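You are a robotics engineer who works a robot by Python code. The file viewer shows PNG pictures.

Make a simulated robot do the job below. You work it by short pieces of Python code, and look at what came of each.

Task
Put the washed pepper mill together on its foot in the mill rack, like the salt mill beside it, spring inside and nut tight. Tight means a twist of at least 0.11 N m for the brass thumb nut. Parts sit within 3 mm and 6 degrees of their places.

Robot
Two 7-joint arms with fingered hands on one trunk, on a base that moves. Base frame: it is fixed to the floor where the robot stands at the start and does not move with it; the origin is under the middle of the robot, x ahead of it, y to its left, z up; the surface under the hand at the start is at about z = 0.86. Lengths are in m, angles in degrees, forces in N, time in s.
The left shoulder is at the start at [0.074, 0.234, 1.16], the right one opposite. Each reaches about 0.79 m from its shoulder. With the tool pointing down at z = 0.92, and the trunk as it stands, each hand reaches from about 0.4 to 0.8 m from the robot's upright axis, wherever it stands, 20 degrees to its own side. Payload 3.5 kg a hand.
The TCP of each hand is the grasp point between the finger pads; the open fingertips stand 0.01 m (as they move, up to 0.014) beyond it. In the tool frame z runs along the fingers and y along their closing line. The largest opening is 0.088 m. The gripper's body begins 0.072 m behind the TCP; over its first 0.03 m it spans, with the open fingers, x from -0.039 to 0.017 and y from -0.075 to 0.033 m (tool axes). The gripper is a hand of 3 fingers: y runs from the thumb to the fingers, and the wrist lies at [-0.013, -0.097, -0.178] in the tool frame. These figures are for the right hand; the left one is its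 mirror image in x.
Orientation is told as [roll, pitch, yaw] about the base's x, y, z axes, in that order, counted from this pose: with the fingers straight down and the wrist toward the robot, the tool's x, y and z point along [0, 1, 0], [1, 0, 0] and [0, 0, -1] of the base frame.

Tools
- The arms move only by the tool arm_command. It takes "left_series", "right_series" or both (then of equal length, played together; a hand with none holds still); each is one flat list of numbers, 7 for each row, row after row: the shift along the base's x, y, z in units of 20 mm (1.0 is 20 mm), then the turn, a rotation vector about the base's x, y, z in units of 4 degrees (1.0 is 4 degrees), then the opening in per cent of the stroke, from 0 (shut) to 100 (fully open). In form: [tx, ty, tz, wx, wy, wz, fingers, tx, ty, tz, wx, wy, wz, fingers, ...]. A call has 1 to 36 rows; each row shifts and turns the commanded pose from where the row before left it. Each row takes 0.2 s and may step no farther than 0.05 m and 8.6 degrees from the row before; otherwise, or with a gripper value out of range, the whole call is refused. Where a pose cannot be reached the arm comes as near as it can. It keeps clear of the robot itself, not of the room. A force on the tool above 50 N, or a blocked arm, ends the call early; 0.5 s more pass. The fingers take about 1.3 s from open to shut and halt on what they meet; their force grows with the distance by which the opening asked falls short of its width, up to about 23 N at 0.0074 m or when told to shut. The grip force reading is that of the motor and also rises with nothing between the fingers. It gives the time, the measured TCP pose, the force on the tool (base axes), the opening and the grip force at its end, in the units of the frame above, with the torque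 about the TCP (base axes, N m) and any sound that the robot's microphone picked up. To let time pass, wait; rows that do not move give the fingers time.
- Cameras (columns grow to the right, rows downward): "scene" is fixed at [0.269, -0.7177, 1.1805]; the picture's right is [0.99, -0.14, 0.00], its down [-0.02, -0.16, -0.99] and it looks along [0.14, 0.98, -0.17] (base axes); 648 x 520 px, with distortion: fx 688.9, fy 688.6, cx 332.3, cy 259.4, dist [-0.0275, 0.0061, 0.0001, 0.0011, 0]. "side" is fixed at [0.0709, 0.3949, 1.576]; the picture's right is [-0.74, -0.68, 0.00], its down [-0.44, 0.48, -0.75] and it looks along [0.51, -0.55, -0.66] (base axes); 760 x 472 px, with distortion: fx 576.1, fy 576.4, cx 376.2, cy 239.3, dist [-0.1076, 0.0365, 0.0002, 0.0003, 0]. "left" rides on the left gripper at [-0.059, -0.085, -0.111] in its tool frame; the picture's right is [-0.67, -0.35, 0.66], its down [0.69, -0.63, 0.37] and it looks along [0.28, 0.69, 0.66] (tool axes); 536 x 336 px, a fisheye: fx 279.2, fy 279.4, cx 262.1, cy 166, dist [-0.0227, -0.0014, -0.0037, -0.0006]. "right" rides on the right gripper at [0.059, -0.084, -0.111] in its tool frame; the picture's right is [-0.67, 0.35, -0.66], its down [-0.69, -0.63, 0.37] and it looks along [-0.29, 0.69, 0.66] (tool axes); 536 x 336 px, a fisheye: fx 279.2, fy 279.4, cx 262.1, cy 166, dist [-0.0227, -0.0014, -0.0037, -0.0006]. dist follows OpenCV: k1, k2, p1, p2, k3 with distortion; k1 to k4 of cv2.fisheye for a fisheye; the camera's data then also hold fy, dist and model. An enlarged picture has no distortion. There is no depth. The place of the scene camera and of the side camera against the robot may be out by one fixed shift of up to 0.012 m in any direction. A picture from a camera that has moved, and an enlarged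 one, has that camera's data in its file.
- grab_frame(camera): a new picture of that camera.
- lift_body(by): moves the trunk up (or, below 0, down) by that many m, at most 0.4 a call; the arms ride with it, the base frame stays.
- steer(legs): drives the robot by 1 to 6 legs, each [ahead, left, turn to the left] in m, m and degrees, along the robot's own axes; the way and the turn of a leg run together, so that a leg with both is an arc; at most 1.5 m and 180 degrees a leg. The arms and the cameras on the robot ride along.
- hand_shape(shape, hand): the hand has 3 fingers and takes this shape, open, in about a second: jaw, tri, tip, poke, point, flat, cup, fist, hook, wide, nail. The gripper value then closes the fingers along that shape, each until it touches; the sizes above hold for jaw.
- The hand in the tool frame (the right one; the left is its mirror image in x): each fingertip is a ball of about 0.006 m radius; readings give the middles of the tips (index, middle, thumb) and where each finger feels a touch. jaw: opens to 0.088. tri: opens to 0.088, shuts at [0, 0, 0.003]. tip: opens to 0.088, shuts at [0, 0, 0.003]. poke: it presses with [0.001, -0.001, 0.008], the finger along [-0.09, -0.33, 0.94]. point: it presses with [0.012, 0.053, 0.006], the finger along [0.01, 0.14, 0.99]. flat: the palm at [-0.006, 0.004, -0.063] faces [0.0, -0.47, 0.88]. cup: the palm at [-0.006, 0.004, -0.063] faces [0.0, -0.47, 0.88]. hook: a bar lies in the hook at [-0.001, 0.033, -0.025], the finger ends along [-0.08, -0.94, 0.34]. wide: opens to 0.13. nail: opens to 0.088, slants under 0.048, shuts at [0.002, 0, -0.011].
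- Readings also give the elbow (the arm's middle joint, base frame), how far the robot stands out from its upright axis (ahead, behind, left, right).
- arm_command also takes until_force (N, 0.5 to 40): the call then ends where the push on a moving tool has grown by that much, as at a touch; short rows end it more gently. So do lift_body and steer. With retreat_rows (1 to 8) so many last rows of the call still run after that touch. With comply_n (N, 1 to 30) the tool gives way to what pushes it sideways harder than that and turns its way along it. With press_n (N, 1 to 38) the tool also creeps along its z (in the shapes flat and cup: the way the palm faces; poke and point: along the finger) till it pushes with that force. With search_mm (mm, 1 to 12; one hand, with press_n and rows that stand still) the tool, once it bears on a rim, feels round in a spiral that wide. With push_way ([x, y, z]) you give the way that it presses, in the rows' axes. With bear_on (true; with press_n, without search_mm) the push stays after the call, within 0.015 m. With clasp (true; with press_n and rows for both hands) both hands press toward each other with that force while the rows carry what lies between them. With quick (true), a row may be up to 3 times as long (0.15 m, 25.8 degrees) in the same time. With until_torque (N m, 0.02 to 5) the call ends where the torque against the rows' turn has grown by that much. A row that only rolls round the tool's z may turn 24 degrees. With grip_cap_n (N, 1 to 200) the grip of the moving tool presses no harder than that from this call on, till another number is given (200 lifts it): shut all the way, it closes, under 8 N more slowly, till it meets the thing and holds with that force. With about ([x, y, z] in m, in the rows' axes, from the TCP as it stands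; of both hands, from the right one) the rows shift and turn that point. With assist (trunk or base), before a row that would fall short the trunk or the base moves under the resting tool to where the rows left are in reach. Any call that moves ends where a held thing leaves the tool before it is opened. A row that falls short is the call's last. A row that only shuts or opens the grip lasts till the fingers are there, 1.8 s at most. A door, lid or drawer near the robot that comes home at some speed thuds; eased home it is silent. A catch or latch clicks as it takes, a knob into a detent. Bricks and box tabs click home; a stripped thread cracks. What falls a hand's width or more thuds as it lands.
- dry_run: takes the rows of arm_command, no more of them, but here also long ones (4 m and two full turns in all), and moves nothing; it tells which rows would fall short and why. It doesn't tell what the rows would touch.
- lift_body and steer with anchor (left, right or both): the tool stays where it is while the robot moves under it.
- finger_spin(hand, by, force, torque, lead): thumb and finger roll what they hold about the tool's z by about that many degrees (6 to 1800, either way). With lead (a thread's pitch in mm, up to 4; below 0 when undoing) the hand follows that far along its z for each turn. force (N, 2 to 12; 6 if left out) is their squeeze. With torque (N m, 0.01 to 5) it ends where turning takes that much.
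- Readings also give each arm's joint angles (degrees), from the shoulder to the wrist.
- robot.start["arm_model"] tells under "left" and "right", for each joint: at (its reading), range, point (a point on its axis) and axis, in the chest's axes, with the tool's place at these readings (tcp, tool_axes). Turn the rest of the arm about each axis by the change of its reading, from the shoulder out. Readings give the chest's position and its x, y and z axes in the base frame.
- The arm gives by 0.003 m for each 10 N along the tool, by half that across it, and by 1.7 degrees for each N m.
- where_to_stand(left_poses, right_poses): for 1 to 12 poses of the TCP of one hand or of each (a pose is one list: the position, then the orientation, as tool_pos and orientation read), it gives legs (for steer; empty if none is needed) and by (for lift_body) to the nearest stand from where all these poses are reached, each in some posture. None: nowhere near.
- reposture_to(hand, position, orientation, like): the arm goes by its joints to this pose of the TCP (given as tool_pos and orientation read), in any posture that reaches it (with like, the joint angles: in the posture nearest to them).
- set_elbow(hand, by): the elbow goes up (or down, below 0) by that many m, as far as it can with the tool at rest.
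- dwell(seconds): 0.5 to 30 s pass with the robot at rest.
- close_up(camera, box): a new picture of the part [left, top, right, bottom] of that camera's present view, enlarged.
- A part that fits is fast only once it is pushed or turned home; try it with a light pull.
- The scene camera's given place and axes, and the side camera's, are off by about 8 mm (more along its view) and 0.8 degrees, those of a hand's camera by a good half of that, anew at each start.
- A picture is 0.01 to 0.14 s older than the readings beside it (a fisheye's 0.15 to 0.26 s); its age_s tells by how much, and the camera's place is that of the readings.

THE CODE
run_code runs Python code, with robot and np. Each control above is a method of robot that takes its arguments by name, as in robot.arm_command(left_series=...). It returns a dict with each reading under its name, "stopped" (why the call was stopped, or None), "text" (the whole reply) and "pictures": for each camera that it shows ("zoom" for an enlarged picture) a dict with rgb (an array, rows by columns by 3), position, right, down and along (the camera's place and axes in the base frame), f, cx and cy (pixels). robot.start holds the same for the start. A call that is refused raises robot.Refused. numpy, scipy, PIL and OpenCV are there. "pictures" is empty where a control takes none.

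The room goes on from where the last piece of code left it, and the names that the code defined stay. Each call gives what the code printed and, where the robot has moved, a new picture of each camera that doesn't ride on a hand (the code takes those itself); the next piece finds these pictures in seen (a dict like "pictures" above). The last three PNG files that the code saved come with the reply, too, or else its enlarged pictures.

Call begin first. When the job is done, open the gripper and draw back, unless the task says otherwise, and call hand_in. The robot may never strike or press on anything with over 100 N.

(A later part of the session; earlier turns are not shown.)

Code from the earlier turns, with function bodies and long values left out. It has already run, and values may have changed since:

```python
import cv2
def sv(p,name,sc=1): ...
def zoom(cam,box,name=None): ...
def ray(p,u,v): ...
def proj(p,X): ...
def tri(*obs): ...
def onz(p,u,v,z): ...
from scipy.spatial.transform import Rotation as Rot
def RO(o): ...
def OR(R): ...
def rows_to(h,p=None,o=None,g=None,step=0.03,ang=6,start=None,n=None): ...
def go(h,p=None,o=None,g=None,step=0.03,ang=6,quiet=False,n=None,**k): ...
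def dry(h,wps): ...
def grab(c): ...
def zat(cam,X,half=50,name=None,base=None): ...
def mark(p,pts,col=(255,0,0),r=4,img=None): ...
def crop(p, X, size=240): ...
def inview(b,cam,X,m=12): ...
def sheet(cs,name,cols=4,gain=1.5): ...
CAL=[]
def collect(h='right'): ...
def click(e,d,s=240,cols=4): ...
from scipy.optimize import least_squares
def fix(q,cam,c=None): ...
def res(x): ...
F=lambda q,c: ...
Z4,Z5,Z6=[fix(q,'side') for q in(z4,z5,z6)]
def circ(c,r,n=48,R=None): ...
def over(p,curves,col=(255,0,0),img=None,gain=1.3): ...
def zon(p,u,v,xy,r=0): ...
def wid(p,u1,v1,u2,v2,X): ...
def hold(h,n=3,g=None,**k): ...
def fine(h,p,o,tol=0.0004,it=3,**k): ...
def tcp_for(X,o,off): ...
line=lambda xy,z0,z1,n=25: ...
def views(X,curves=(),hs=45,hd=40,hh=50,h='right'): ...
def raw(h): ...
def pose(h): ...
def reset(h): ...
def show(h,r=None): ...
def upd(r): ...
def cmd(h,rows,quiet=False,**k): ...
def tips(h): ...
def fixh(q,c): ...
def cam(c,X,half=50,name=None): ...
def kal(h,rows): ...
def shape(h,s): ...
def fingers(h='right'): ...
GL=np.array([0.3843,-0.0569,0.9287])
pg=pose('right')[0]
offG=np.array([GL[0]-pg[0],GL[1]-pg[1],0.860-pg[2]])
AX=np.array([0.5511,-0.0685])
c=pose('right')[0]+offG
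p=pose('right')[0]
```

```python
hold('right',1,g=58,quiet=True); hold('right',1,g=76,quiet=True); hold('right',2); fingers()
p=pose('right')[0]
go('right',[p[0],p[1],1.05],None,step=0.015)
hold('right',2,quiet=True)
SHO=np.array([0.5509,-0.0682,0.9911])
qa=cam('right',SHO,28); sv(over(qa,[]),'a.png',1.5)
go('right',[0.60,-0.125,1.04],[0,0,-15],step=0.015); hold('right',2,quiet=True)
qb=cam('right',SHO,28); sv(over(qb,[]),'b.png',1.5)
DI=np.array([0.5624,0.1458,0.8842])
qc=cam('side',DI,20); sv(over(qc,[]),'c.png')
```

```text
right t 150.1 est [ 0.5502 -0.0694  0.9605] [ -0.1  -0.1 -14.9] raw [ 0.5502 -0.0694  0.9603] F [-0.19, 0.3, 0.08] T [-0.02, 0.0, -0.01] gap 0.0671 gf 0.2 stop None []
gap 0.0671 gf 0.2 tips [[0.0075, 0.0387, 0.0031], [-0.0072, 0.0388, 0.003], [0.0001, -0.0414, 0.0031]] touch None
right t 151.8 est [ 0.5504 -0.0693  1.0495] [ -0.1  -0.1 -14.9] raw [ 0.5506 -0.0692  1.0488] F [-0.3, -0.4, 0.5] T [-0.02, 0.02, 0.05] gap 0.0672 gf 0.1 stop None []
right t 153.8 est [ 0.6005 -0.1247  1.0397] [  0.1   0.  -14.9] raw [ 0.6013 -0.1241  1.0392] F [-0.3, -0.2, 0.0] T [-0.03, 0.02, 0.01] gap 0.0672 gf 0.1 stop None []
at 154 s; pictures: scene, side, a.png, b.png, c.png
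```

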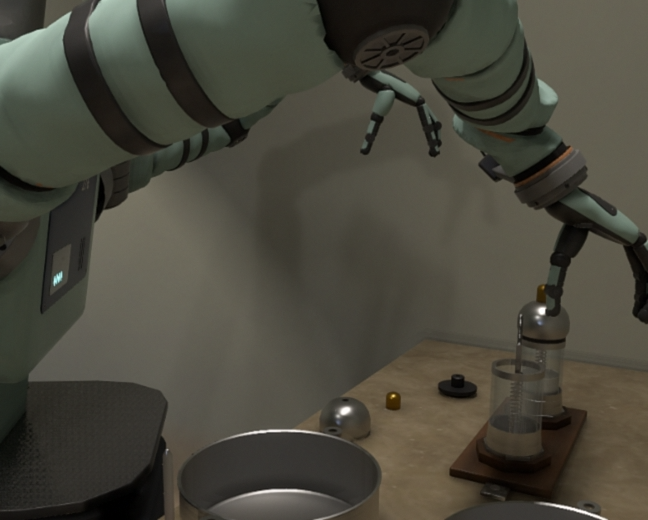

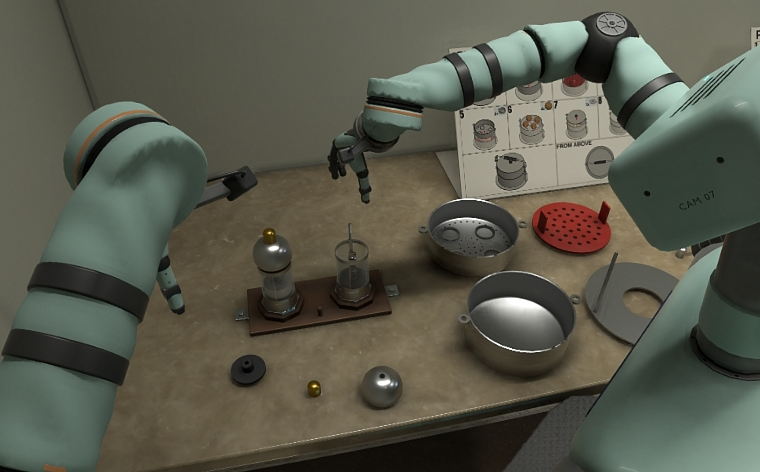

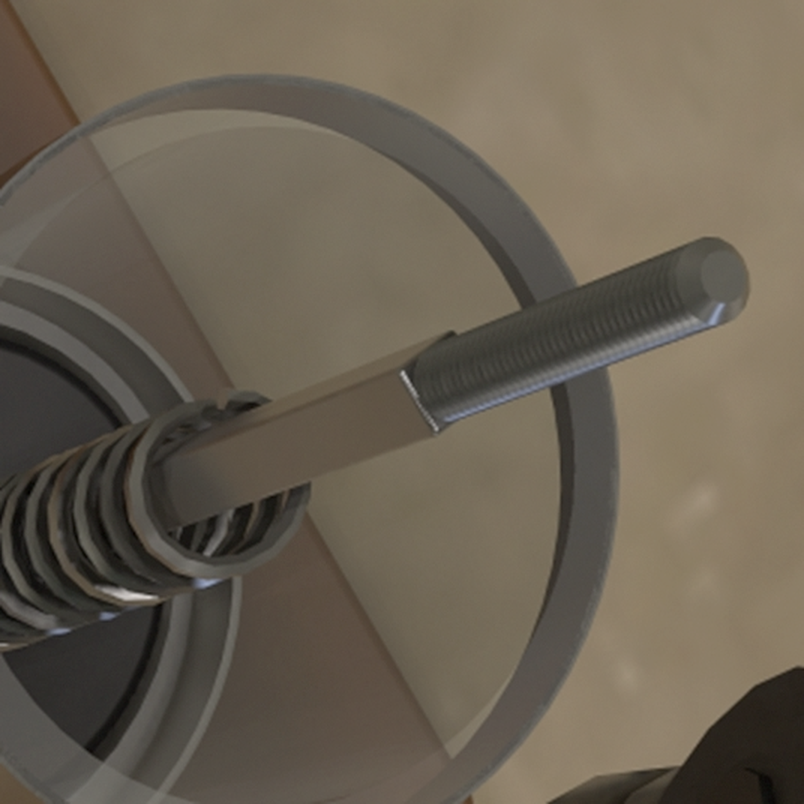

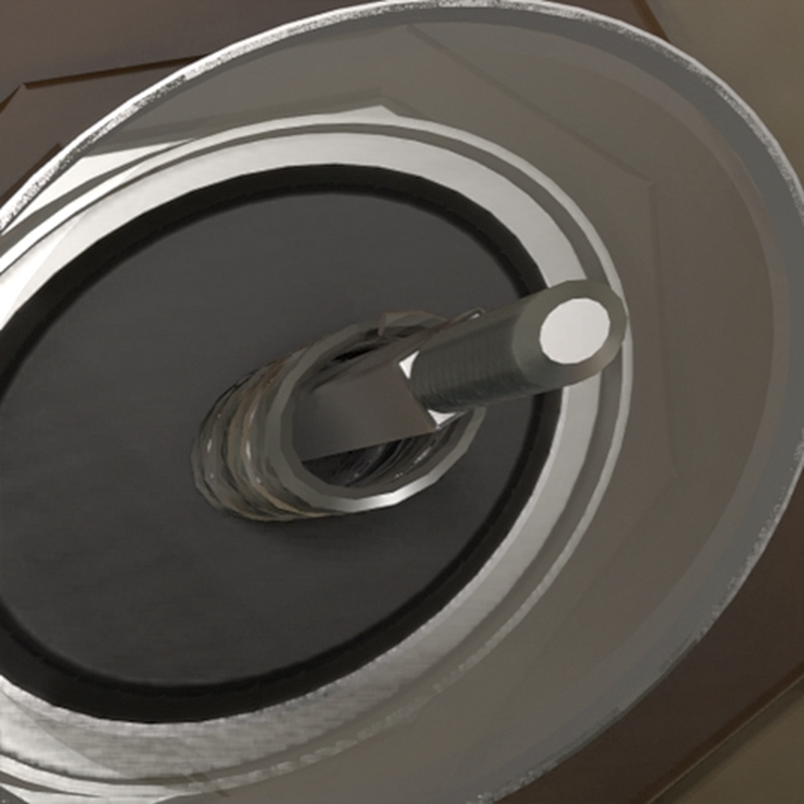

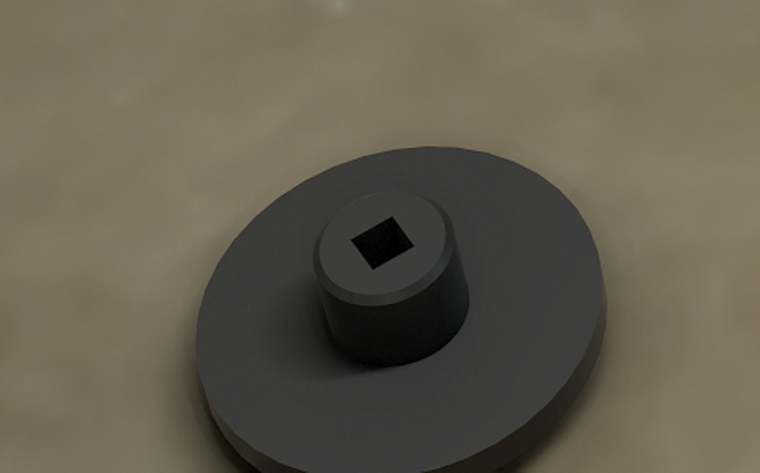

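```python
def onzf(p,u,v,z):
    o,d=ray(p,u,v); return o+d*(z-o[2])/d[2]
def edges(q,pts,z,s=1,closed=False):
    P=np.array([onzf(q,(u+.5)/s-.5,(v+.5)/s-.5,z) for u,v in pts]); 
    if closed: P=np.vstack([P,P[:1]])
    D=np.diff(P,axis=0)
    print('len',np.linalg.norm(D,axis=1)*1000,'ang mod 90',(np.degrees(np.arctan2(D[:,1],D[:,0]))%90).round(1),'mean',P[:len(pts)].mean(0))
edges(qa,[(455,331),(401,373),(436,433)],0.9911,1.5)
edges(qb,[(482,309),(398,364),(437,429)],0.9911,1.5)
edges(qc,[(351,240),(392,216),(414,246),(373,270)],0.8842,1,True)
edges(fix(CAL[3]['hand'][3][1],'right'),[(100,72),(128,74),(134,103),(106,104)],0.8842,1,True)
print('rack edge'); edges(Z6,[(100,163),(553,91)],0.870)
print('shaft top',onzf(qa,724/1.5,272/1.5,1.0223),onzf(qb,574/1.5,330/1.5,1.0223))
for yaw in (-20,0,20,40,60):
    print(yaw); dry('right',[([0.5,0.0,1.1],[0,0,yaw]),([DI[0],DI[1],1.1],[0,0,yaw]),([DI[0],DI[1],0.875],[0,0,yaw])])
```

```text
len [4.7014 4.3706] ang mod 90 [56.4 54.2] mean [ 0.5516 -0.0684  0.9911]
len [4.6969 4.5051] ang mod 90 [55.8 54. ] mean [ 0.5504 -0.0673  0.9911]
len [5.9508 5.9488 5.9251 5.9283] ang mod 90 [81.2 79.5 81.  79.8] mean [0.562  0.1462 0.8842]
len [6.0951 5.5799 6.2426 6.0847] ang mod 90 [76.5 76.  81.1 74.8] mean [0.5623 0.1456 0.8842]
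rack edge
len [227.727] ang mod 90 [53.8] mean [0.5471 0.0088 0.87  ]
shaft top [ 0.5521 -0.0694  1.0223] [ 0.5506 -0.0679  1.0223]
-20
right hand would fall short: row 2 (row 2: the arm would meet the robot's body; short by 0.019 m and 0.0 degrees; another posture of the arm reaches the last pose; with assist the robot looks for a place from which the rows are in reach)
right fingertips at the last pose, as now bent (base frame): [[0.601, 0.14, 0.873], [0.596, 0.126, 0.873], [0.523, 0.16, 0.873]]
0
every row is in reach
right fingertips at the last pose, as now bent (base frame): [[0.601, 0.154, 0.873], [0.601, 0.139, 0.873], [0.521, 0.146, 0.873]]
20
every row is in reach
right fingertips at the last pose, as now bent (base frame): [[0.596, 0.167, 0.873], [0.601, 0.153, 0.873], [0.523, 0.132, 0.873]]
40
every row is in reach
right fingertips at the last pose, as now bent (base frame): [[0.586, 0.177, 0.873], [0.596, 0.166, 0.873], [0.53, 0.12, 0.873]]
60
right hand would fall short: row 1, 2, 3 (row 1: joint 7 at its end (1 is at the shoulder); short by 0.023 m and 10.0 degrees; another posture of the arm reaches the last pose; with assist the robot looks for a place from which the rows are in reach)
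right fingertips at the last pose, as now bent (base frame): [[0.574, 0.184, 0.873], [0.587, 0.176, 0.873], [0.541, 0.11, 0.873]]
at 154 s; pictures: scene, side
```

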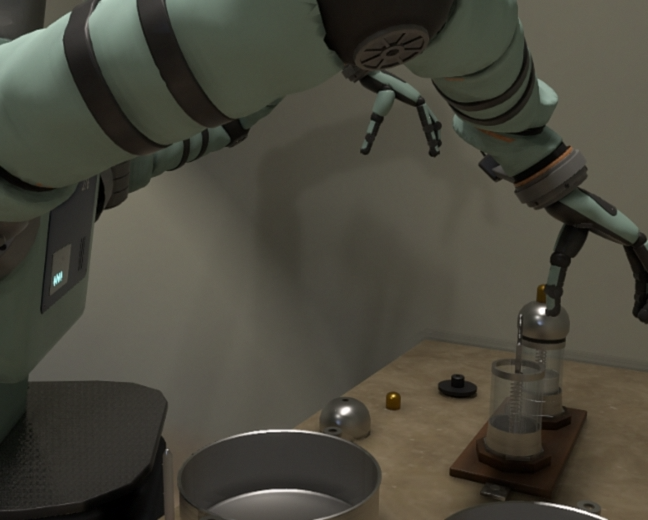

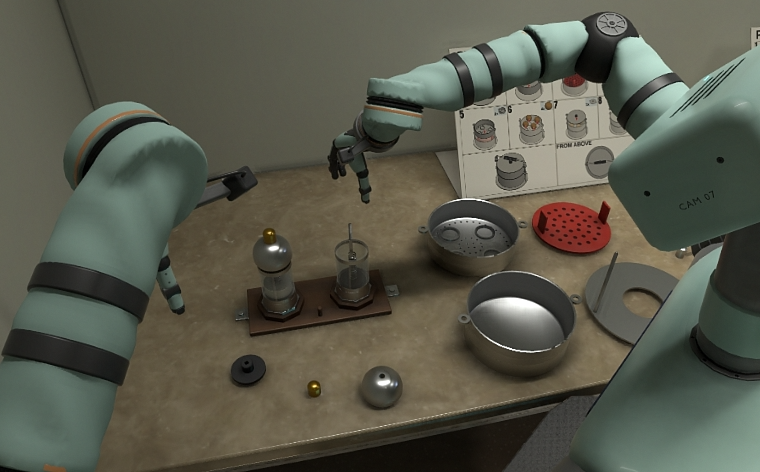

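```python
DI=np.array([0.5622,0.1460,0.8842]); oD=[0,0,18]
pD=tcp_for([DI[0],DI[1],0.878],oD,[0,0.0005,0.003])
go('right',[0.58,-0.12,1.07],None,g=38)
go('right',[0.48,-0.04,1.07],[0,0,5])
go('right',[0.48,0.06,0.98],oD)
go('right',[0.52,0.135,0.96],oD,step=0.02)
go('right',[pD[0],pD[1],0.95],oD,step=0.015)
go('right',[pD[0],pD[1],0.91],oD,step=0.01); hold('right',2)
V=views(DI,[circ(DI,0.0088,16),circ([DI[0],DI[1],0.8695],0.026),tips('right')],hs=45,hd=40,hh=70)
```

```text
right t 155.2 est [ 0.5795 -0.1195  1.0706] [  0.2  -0.  -14.9] raw [ 0.5783 -0.1183  1.0719] F [-0.4, -0.2, 0.4] T [0.01, -0.01, 0.05] gap 0.0371 gf 3.5 stop None []
right t 156.7 est [ 0.4796 -0.0394  1.0694] [-0.1 -0.1  4.9] raw [ 0.4793 -0.0389  1.0688] F [0.4, -1.0, -0.5] T [0.0, 0.01, -0.02] gap 0.0333 gf 0.1 stop None []
right t 158.3 est [0.4809 0.0592 0.9807] [ 0.   0.1 18. ] raw [0.4817 0.0586 0.9813] F [0.2, -0.3, 0.2] T [-0.01, 0.01, 0.0] gap 0.0334 gf 0.1 stop None []
right t 159.9 est [0.5202 0.1356 0.9603] [ 0.   0.1 18. ] raw [0.5204 0.1364 0.9606] F [-0.2, 0.6, -0.5] T [0.01, -0.02, 0.02] gap 0.0334 gf 0.1 stop None []
right t 161.1 est [0.5619 0.1461 0.95  ] [ 0.   0.1 18. ] raw [0.5622 0.1466 0.9501] F [0.5, 0.6, -0.7] T [-0.02, 0.01, 0.0] gap 0.0334 gf 0.2 stop None []
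right t 162.5 est [0.5619 0.1453 0.9102] [-0.  -0.1 18.1] raw [0.5624 0.1441 0.9108] F [0.1, -0.3, 0.1] T [0.01, 0.03, 0.02] gap 0.0334 gf 0.0 stop None []
right t 162.9 est [0.5619 0.1453 0.9102] [-0.  -0.1 18.1] raw [0.5623 0.1442 0.9108] F [-0.07, -0.08, 0.29] T [0.02, -0.02, -0.02] gap 0.0334 gf 0.1 stop None []
at 163 s; pictures: scene, side, a.png, b.png, c.png
```

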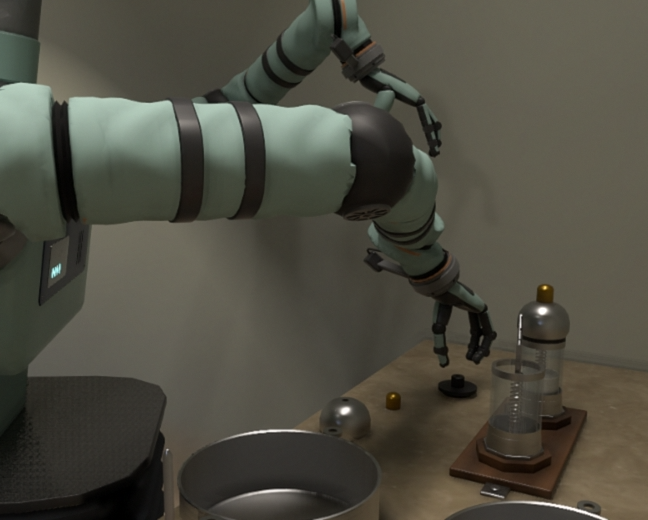

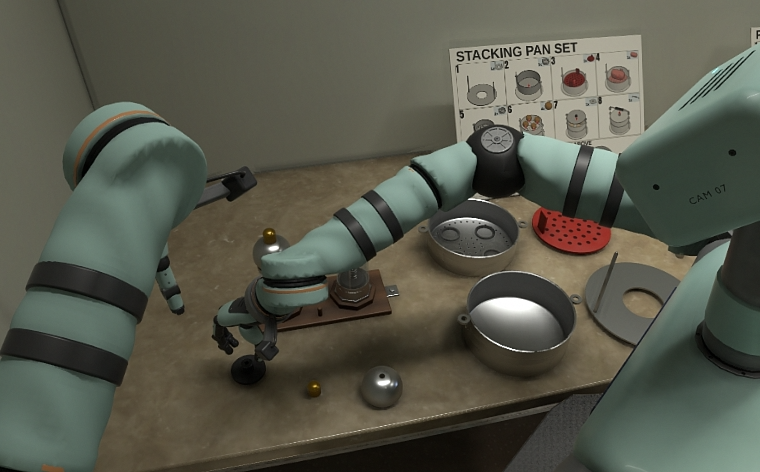

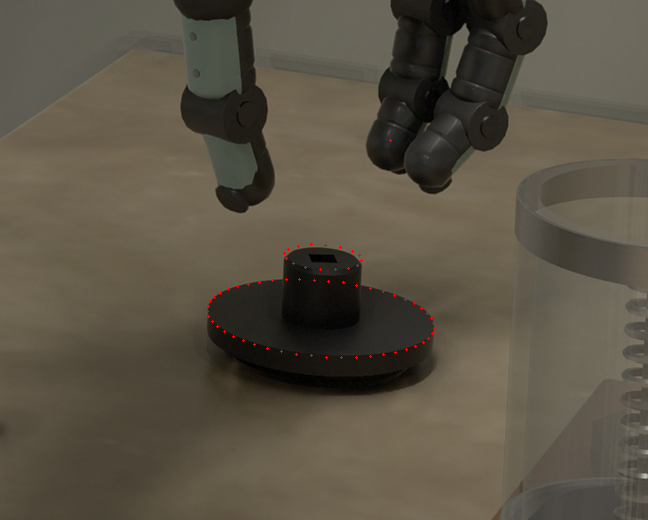

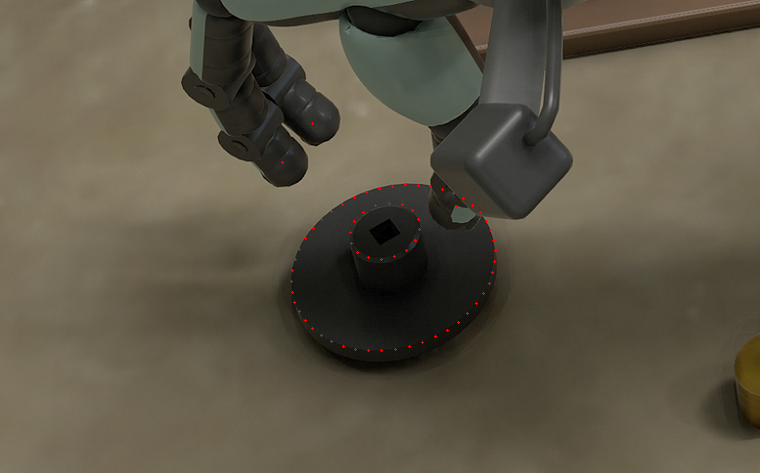

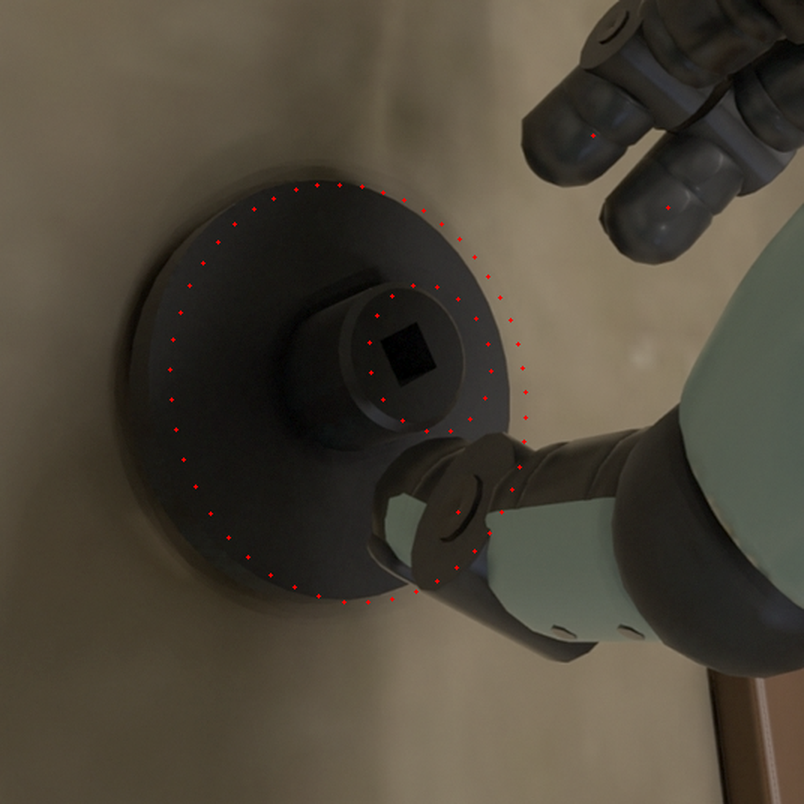

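```python
go('right',pD+[0,0,0.0007],oD,step=0.006); hold('right',1,g=26,quiet=True)
hold('right',1,g=7,grip_cap_n=11,quiet=True); hold('right',3); fingers()
pd=pose('right')[0]
go('right',pd+[0,0,0.02],None,step=0.005); hold('right',2); fingers()
D2=DI+[0,0,0.02]
V=views(D2-[0,0,.01],[circ(D2,0.0088,16),circ(D2-[0,0,0.0147],0.026)],hs=44,hd=40,hh=60)
```

```text
right t 164.9 est [0.5613 0.1459 0.8818] [-0.  -0.1 18.1] raw [0.56  0.146 0.882] F [-0.4, 0.2, 0.4] T [0.0, 0.0, 0.0] gap 0.0334 gf 0.1 stop None []
right t 167.8 est [0.5613 0.1459 0.8818] [-0.  -0.1 18.1] raw [0.56  0.146 0.882] F [0.26, 0.22, -0.37] T [-0.03, 0.01, 0.01] gap 0.0144 gf 10.7 stop None []
gap 0.0144 gf 10.7 tips [[0.008, 0.0122, 0.0032], [-0.0078, 0.0106, 0.0032], [0.0004, -0.0121, 0.0011]] touch [[0.0065, 0.0084, 0.0032], [-0.0043, 0.0087, 0.0024], [0.001, -0.0079, 0.0018]]
right t 169.3 est [0.5612 0.1457 0.9019] [-0.  -0.1 18.1] raw [0.5608 0.1449 0.9022] F [-1.0, 0.0, 0.1] T [0.0, -0.01, 0.0] gap 0.0141 gf 10.9 stop None []
right t 170.1 est [0.5612 0.1457 0.9019] [-0.  -0.1 18.1] raw [0.5606 0.1449 0.9023] F [0.17, 0.28, -0.1] T [0.0, 0.02, 0.02] gap 0.0119 gf 7.5 stop None []
gap 0.0119 gf 7.5 tips [[0.0075, 0.0102, 0.0031], [-0.0071, 0.0115, 0.0026], [0.0004, -0.0128, 0.0017]] touch [[0.0049, 0.0085, 0.0035], [-0.0049, 0.0071, 0.0032], [0.0015, -0.0094, 0.0019]]
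at 170 s; pictures: scene, side, a.png, b.png, c.png
```

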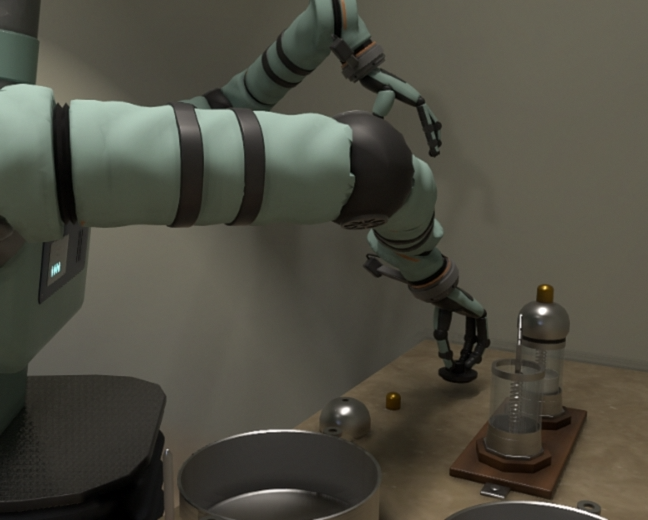

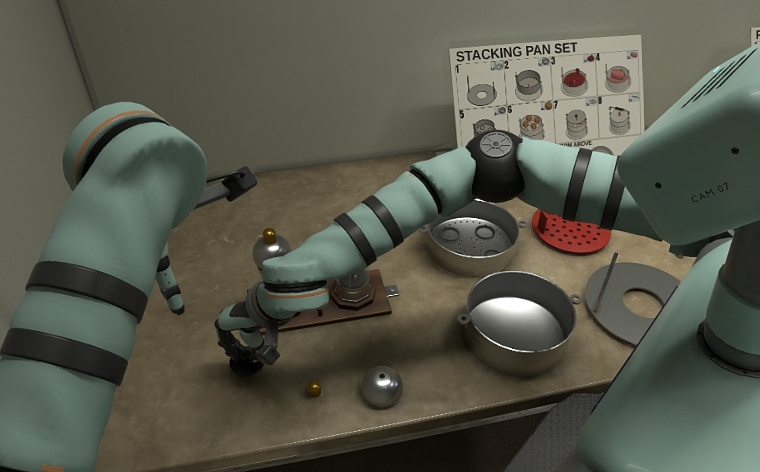

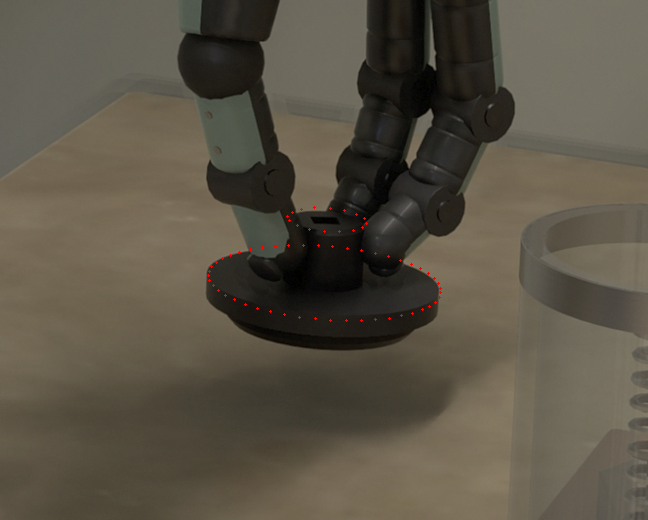

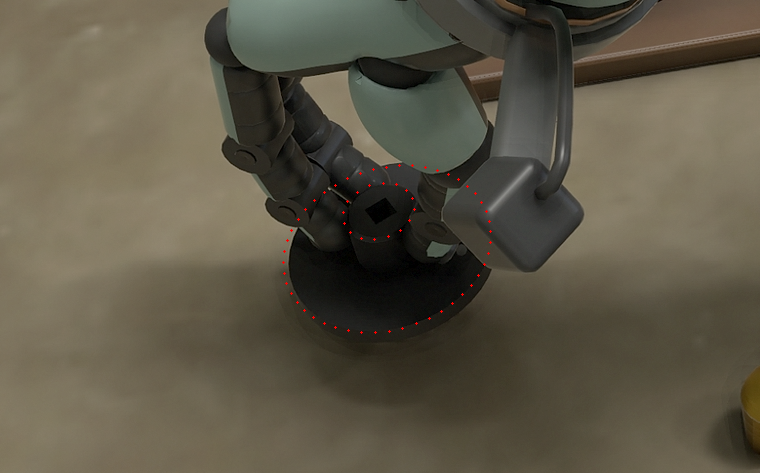

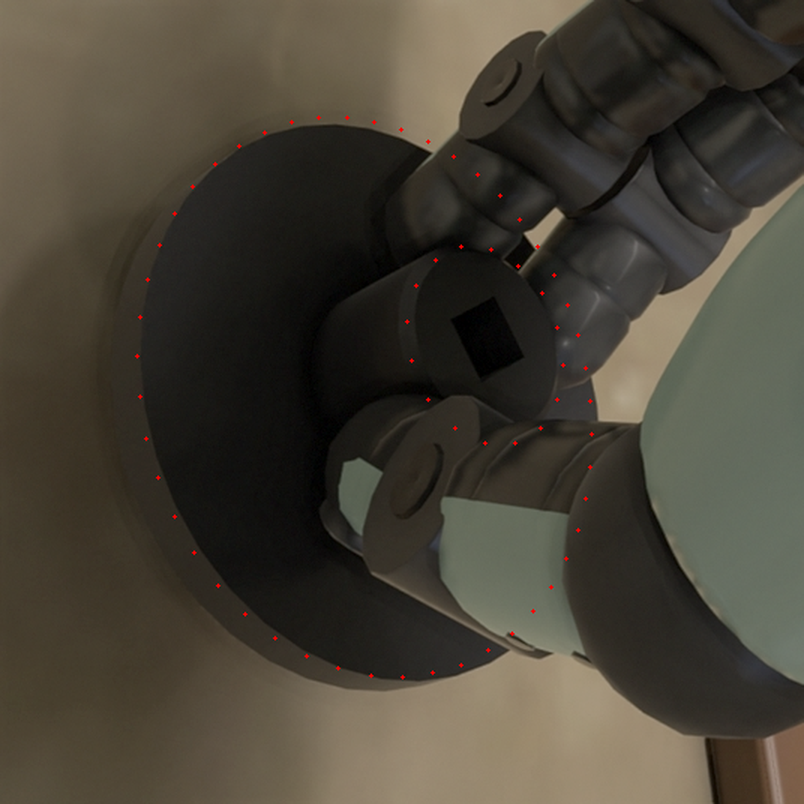

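```python
edges(V[2],[(451,319),(494,296),(524,356),(482,380)],0.9035,1.5,True)
edges(V[1],[(365,209),(383,197),(396,211),(378,224)],0.9035,1,True)
go('right',[0.555,0.145,0.96],None,step=0.015)
go('right',[0.50,0.11,0.98],None,step=0.02)
go('right',[0.48,0.02,1.04],[0,0,5],step=0.02,ang=3)
go('right',[0.49,-0.04,1.07],[0,0,-8],step=0.02,ang=3)
go('right',[AX[0],AX[1],1.07],[0,0,-8],step=0.015)
go('right',[AX[0],AX[1],1.052],[0,0,-8],step=0.006); hold('right',2); fingers()
V=views([AX[0],AX[1],1.035],[],hs=44,hd=36,hh=62)
```

```text
len [5.8012 5.9923 5.7445 5.9444] ang mod 90 [79.6 82.6 79.1 83.2] mean [0.5632 0.1462 0.9035]
len [5.397  5.9639 5.5562 6.2096] ang mod 90 [86.  84.6 88.5 83.2] mean [0.5624 0.1453 0.9035]
right t 171.4 est [0.555  0.1447 0.9599] [-0.  -0.1 18.2] raw [0.555  0.144  0.9595] F [0.2, -0.6, -0.1] T [0.0, 0.0, -0.03] gap 0.0137 gf 7.7 stop None []
right t 172.7 est [0.4999 0.1095 0.9796] [-0.  -0.1 18.1] raw [0.4997 0.1083 0.9787] F [1.1, 0.8, -0.1] T [0.03, -0.01, -0.02] gap 0.0133 gf 11.1 stop None []
right t 174.4 est [0.4795 0.0203 1.04  ] [0.1 0.  5.1] raw [0.4789 0.0206 1.0401] F [-0.5, 0.0, 0.2] T [-0.03, 0.0, -0.02] gap 0.0133 gf 11.0 stop None []
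right t 176.0 est [ 0.4893 -0.0409  1.0702] [-0.1  0.1 -8. ] raw [ 0.4882 -0.0421  1.0704] F [-0.7, 0.4, 0.2] T [-0.01, 0.03, 0.01] gap 0.0123 gf 7.9 stop None []
right t 177.5 est [ 0.5508 -0.0683  1.0701] [-0. -0. -8.] raw [ 0.5504 -0.0679  1.0702] F [-0.9, -0.3, -0.5] T [-0.02, 0.01, -0.01] gap 0.0123 gf 7.4 stop None []
right t 178.7 est [ 0.5514 -0.0685  1.0523] [-0. -0. -8.] raw [ 0.5522 -0.0686  1.0529] F [-0.8, 0.0, 0.4] T [0.02, 0.01, 0.0] gap 0.0117 gf 8.8 stop None []
right t 179.2 est [ 0.5514 -0.0685  1.0523] [-0. -0. -8.] raw [ 0.5521 -0.0685  1.0531] F [0.27, 0.03, -0.58] T [-0.01, 0.0, 0.02] gap 0.011 gf 10.3 stop None []
gap 0.011 gf 10.3 tips [[0.0074, 0.0111, 0.0032], [-0.008, 0.0101, 0.0037], [0.0003, -0.0132, 0.0023]] touch [[0.0057, 0.0082, 0.0032], [-0.0051, 0.0065, 0.0036], [0.0019, -0.0088, 0.0038]]
at 179 s; pictures: scene, side, a.png, b.png, c.png
```

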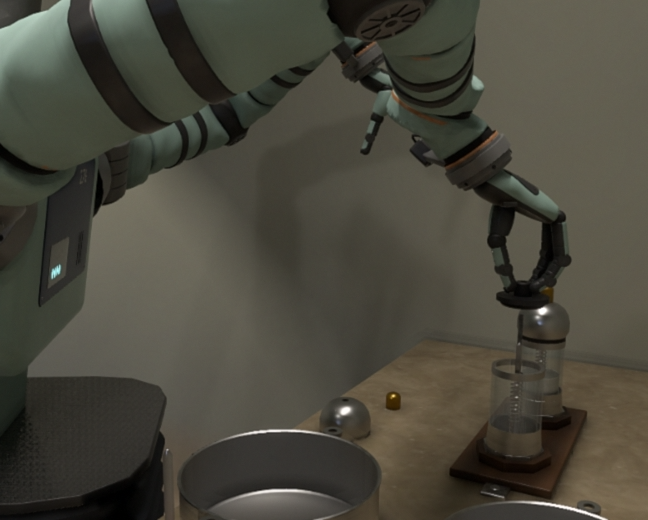

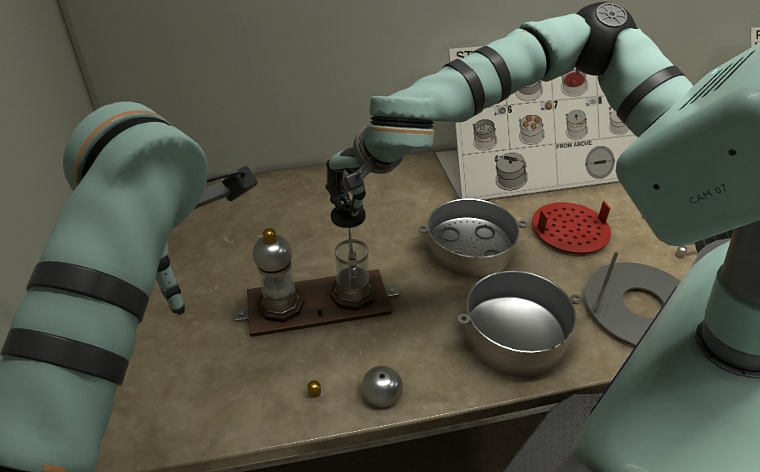

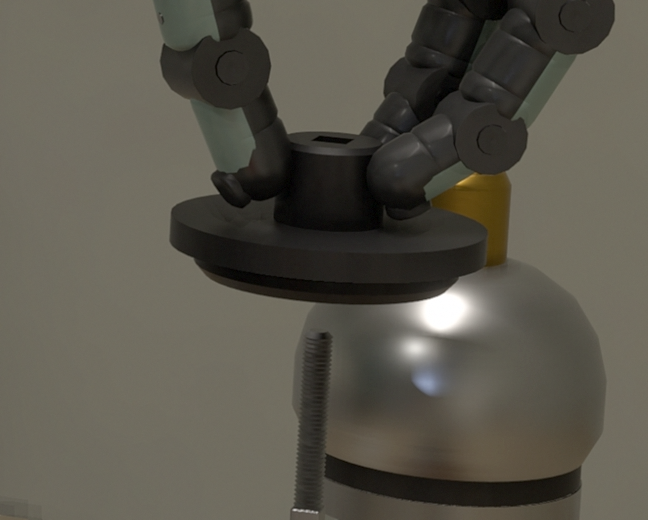

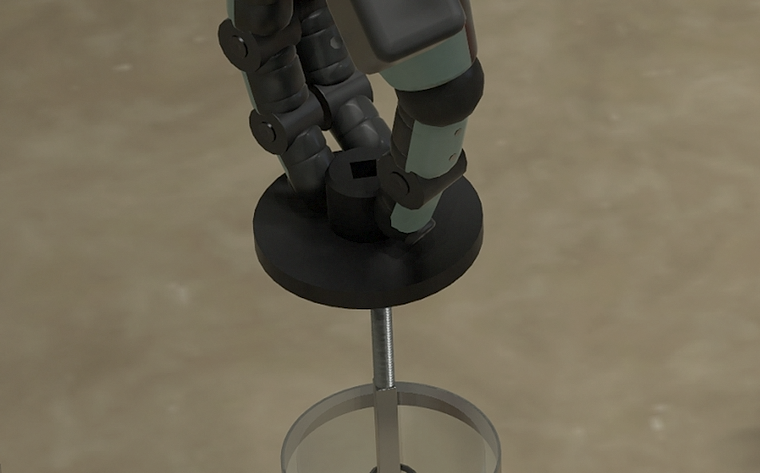

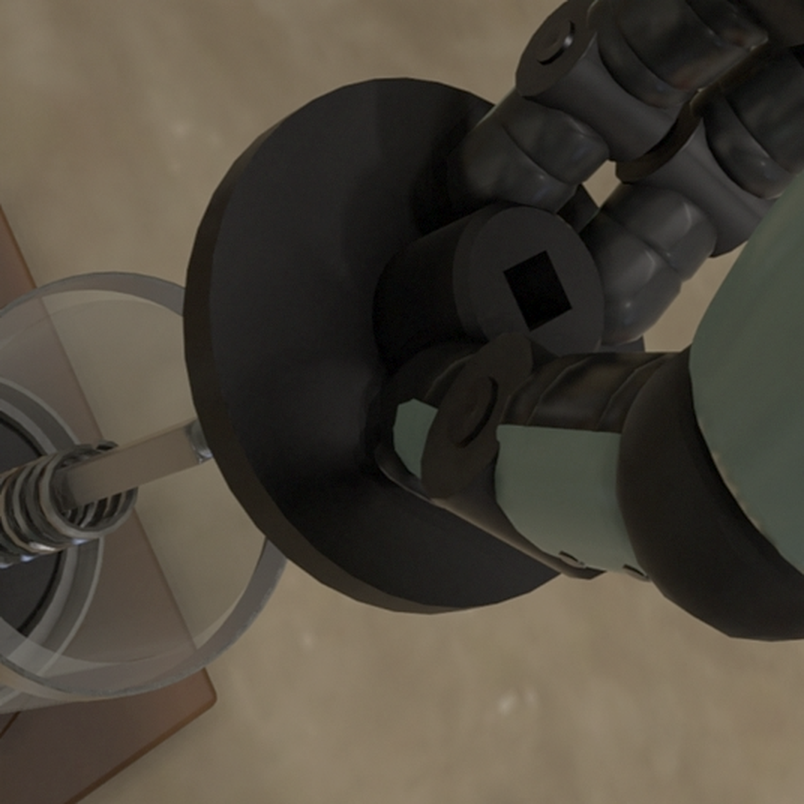

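```python
from scipy import ndimage as ndi
def frame(x): return np.array(x[:3]),Rot.from_rotvec([x[3],x[4],0]).as_matrix()
def cdist(q,x,r,z,pts):
    c,R=frame(x); P=proj(q,circ(c+R@[0,0,z],r,360,R)); pts=np.atleast_2d(np.array(pts,float))
    i=np.argmin(((pts[:,None]-P[None])**2).sum(2),1); t=P[(i+1)%360]-P[i-1]; t/=np.linalg.norm(t,axis=1)[:,None]
    d=pts-P[i]; return d[:,0]*t[:,1]-d[:,1]*t[:,0]
def snap(q,x,r,z,a0,a1,w=7,n=14,thr=1.0):
    # edge points near the projected circle; angles counted from the direction toward the camera, counter-clockwise seen from above
    c,R=frame(x); g=ndi.gaussian_filter(q['rgb'].astype(float).mean(2),1.0); v=q['position']-c; b=np.arctan2(v[1],v[0]); out=[]
    for a in b+np.radians(np.linspace(a0,a1,n)):
        f=lambda t: proj(q,c+R@[r*np.cos(t),r*np.sin(t),z]); p=f(a); t=f(a+.01)-f(a-.01); t/=np.linalg.norm(t); nn=np.array([t[1],-t[0]])
        s=np.arange(-w,w+.01,.25); prof=np.mean([ndi.map_coordinates(g,((p+k*t)[::-1,None]+nn[::-1,None]*s),order=1) for k in(-2,-1,0,1,2)],0)
        gr=np.abs(np.gradient(prof,s)); k=gr.argmax()
        if gr[k]>thr and 0<k<len(s)-1: out.append(p+nn*s[k])
    return np.array(out)
def fitround(x0,arcs,points=(),name='a.png',it=(8,4,3),draw=()):
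    x=np.array(x0,float)
    for w in it:
        E=[snap(q,x,r,z,a0,a1,w) for q,r,z,a0,a1 in arcs]
        def rs(x):
            o=[cdist(a[0],x,a[1],a[2],e) for a,e in zip(arcs,E) if len(e)]; c,R=frame(x)
            o+=[2*(proj(q,c+R@[0,0,z])-[u,v]) for q,z,u,v in points]
            return np.concatenate(o)
        so=least_squares(rs,x,x_scale=[.001]*3+[.02]*2,loss='soft_l1',diff_step=None); x=so.x
    c,R=frame(x); print('centre',c,'tilt about x,y',np.degrees(x[3:]).round(1),'rms px',np.sqrt(np.mean(rs(x)**2)).round(2))
    ims=[];done=[]
    for q,*_ in arcs:
        if any(q is d for d in done): continue
        done.append(q); im=over(q,[circ(c+R@[0,0,z],r,40,R) for r,z in (draw or {(a[1],a[2]) for a in arcs})],gain=1.7)
        for a,e in zip(arcs,E):
            if a[0] is q:
                for p in e: cv2.circle(im,(int(round(p[0])),int(round(p[1]))),1,(0,255,0),-1)
        ims.append(cv2.copyMakeBorder(im,0,540-im.shape[0],0,0,0))
    sv(np.hstack(ims),name); return x
hole=tri((V[0],332,140),(V[1],365,169)); print(hole)
qs,qd,qh=V
x0=list(hole[0]-[0,0.001,0.024])+[np.radians(-3),0]
arcs=[(qs,.026,.0095,-60,60),(qs,.026,.005,-85,-60),(qs,.026,.0095,-125,-95),(qd,.026,.005,-75,75),(qd,.026,.0095,-130,-100),(qd,.026,.0095,100,118)]
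xd=fitround(x0,arcs,[(qs,.024,332,140),(qd,.024,365,169)])
```

```text
(array([ 0.5523, -0.0664,  1.0556]), [0.0, 0.0])
centre [ 0.5522 -0.0666  1.0321] tilt about x,y [-1.1  0.1] rms px 0.88
at 179 s; pictures: a.png
```

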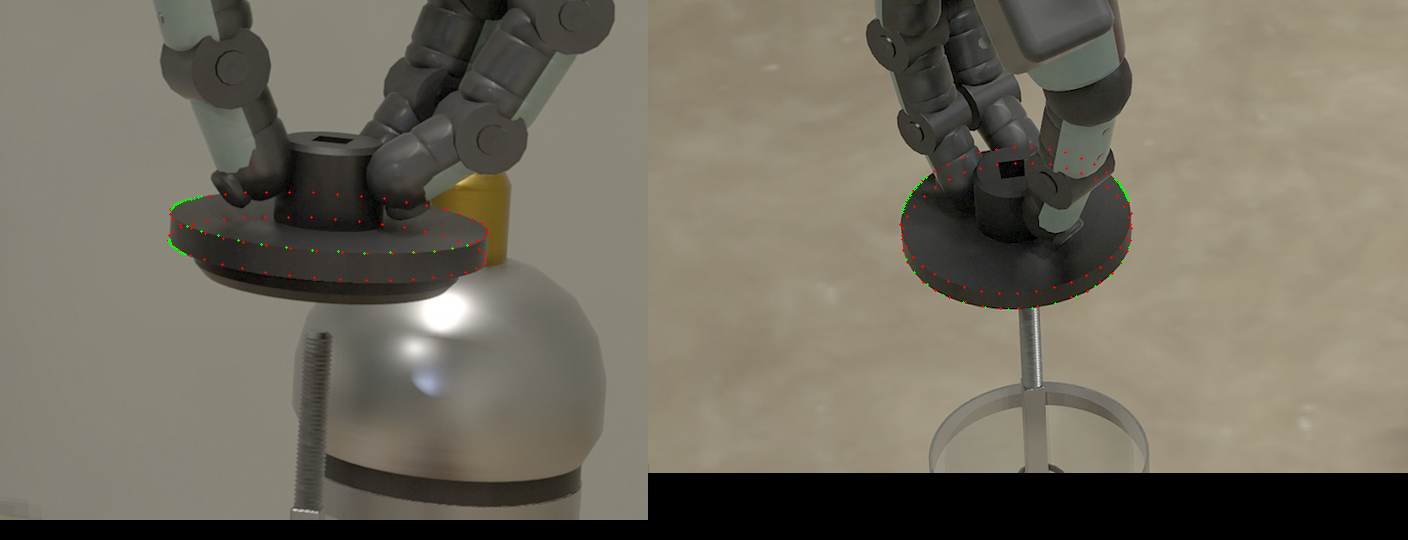

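```python
edges(qh,[(503,272),(546,250),(572,308),(530,331)],1.056,1.5,True)
SHT=np.array([0.5511,-0.0680,1.0222])
def move_part(x,target,yaw=0,level=True,h='right',**k):
    p,R=pose(h); c,Rp=frame(x); D=Rot.from_rotvec([0,0,np.radians(yaw)]).as_matrix()@(Rp.T if level else np.eye(3))
    return go(h,np.array(target)+D@(p-c),D@R,**k)
move_part(xd,SHT+[0,0,0.004],yaw=-1.5,step=0.003); hold('right',2,quiet=True)
def discfit(x0):
    qs=cam('scene',np.array(x0[:3])+[0,0,0.005],44); qd=cam('side',np.array(x0[:3])+[0,0,0.005],39)
    arcs=[(qs,.026,.0095,-60,60),(qs,.026,.005,-85,-60),(qs,.026,.0095,-125,-95),(qd,.026,.005,-75,75),(qd,.026,.0095,-130,-100),(qd,.026,.0095,100,118)]
    return fitround(x0,arcs),qs,qd
xd,qs,qd=discfit(list(SHT+[0,0,0.004])+[0,0])
```

```text
len [5.9881 5.9091 5.9086 5.8579] ang mod 90 [52.5 52.9 52.  53.6] mean [ 0.552  -0.0658  1.056 ]
right t 180.1 est [ 0.5505 -0.0701  1.0466] [ 1.1  0.  -9.5] raw [ 0.5512 -0.0692  1.0475] F [-0.1, 1.2, -0.4] T [-0.01, -0.01, 0.0] gap 0.0112 gf 10.7 stop None []
centre [ 0.5512 -0.068   1.0257] tilt about x,y [0.4 1. ] rms px 0.51
at 181 s; pictures: scene, side, a.png
```

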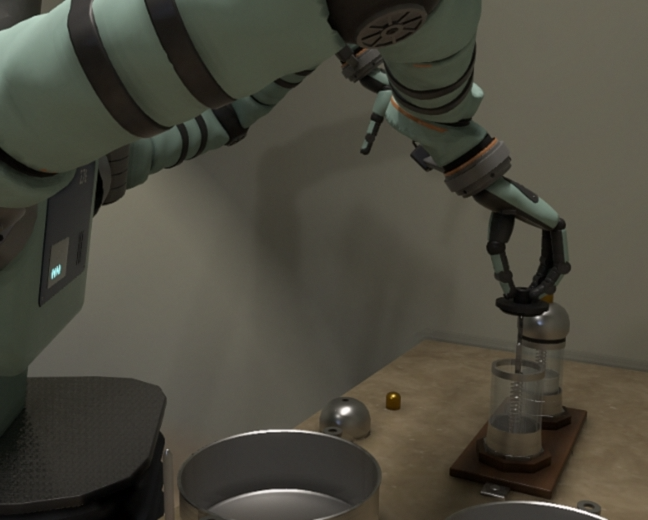

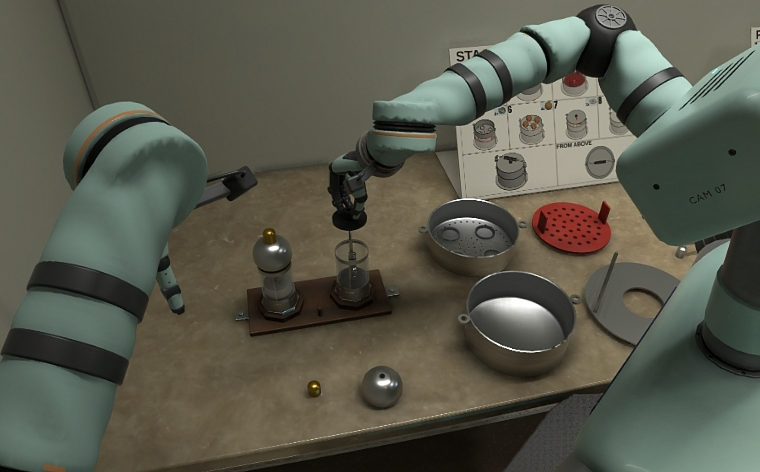

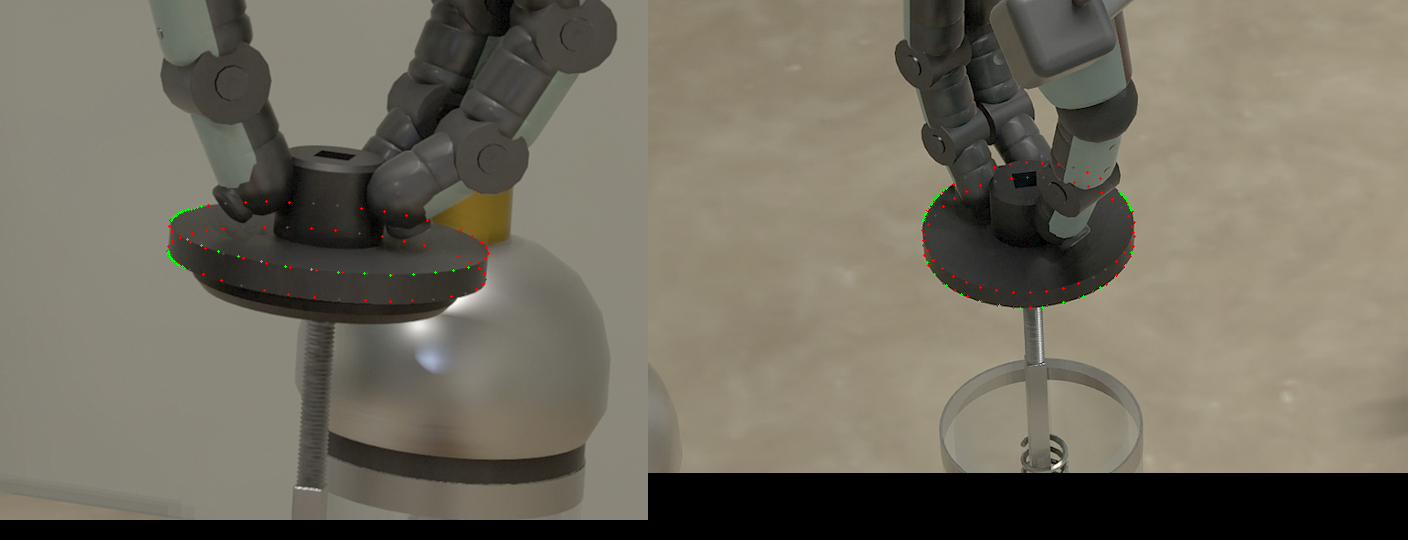

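```python
xh=xd.copy(); xh[3:]*=0.7
move_part(xh,SHT+[0,0,0.0035],yaw=3)
p=pose('right')[0]
go('right',p-[0,0,0.028],None,step=0.002,until_force=2.5); hold('right',2); fingers()
z=1.0257+pose('right')[0][2]-p[2]
xd,qs,qd=discfit([SHT[0],SHT[1],z,0,0]); cam('right',pose('right')[0],45,'b.png')
```

```text
right t 181.1 est [ 0.5505 -0.0699  1.0467] [ 1.  -0.6 -6.5] raw [ 0.5515 -0.0694  1.047 ] F [0.4, 0.0, -0.2] T [-0.01, -0.03, 0.01] gap 0.0112 gf 10.6 stop None []
right t 184.5 est [ 0.5506 -0.0698  1.0187] [ 1.  -0.6 -6.6] raw [ 0.5512 -0.0694  1.0185] F [0.5, 0.1, -0.2] T [-0.04, 0.02, -0.01] gap 0.0111 gf 11.0 stop None []
right t 185.0 est [ 0.5506 -0.0698  1.0187] [ 1.  -0.6 -6.6] raw [ 0.5512 -0.0693  1.0185] F [-0.35, 0.35, -0.37] T [0.02, -0.05, 0.03] gap 0.011 gf 10.9 stop None []
gap 0.011 gf 10.9 tips [[0.0069, 0.011, 0.0031], [-0.008, 0.0101, 0.0037], [0.0008, -0.013, 0.0017]] touch [[0.0061, 0.0082, 0.0033], [-0.0048, 0.0065, 0.0022], [0.0009, -0.0084, 0.0028]]
centre [ 0.5513 -0.0681  0.9976] tilt about x,y [1.3 0.9] rms px 0.48
at 185 s; pictures: scene, side, a.png, b.png
```

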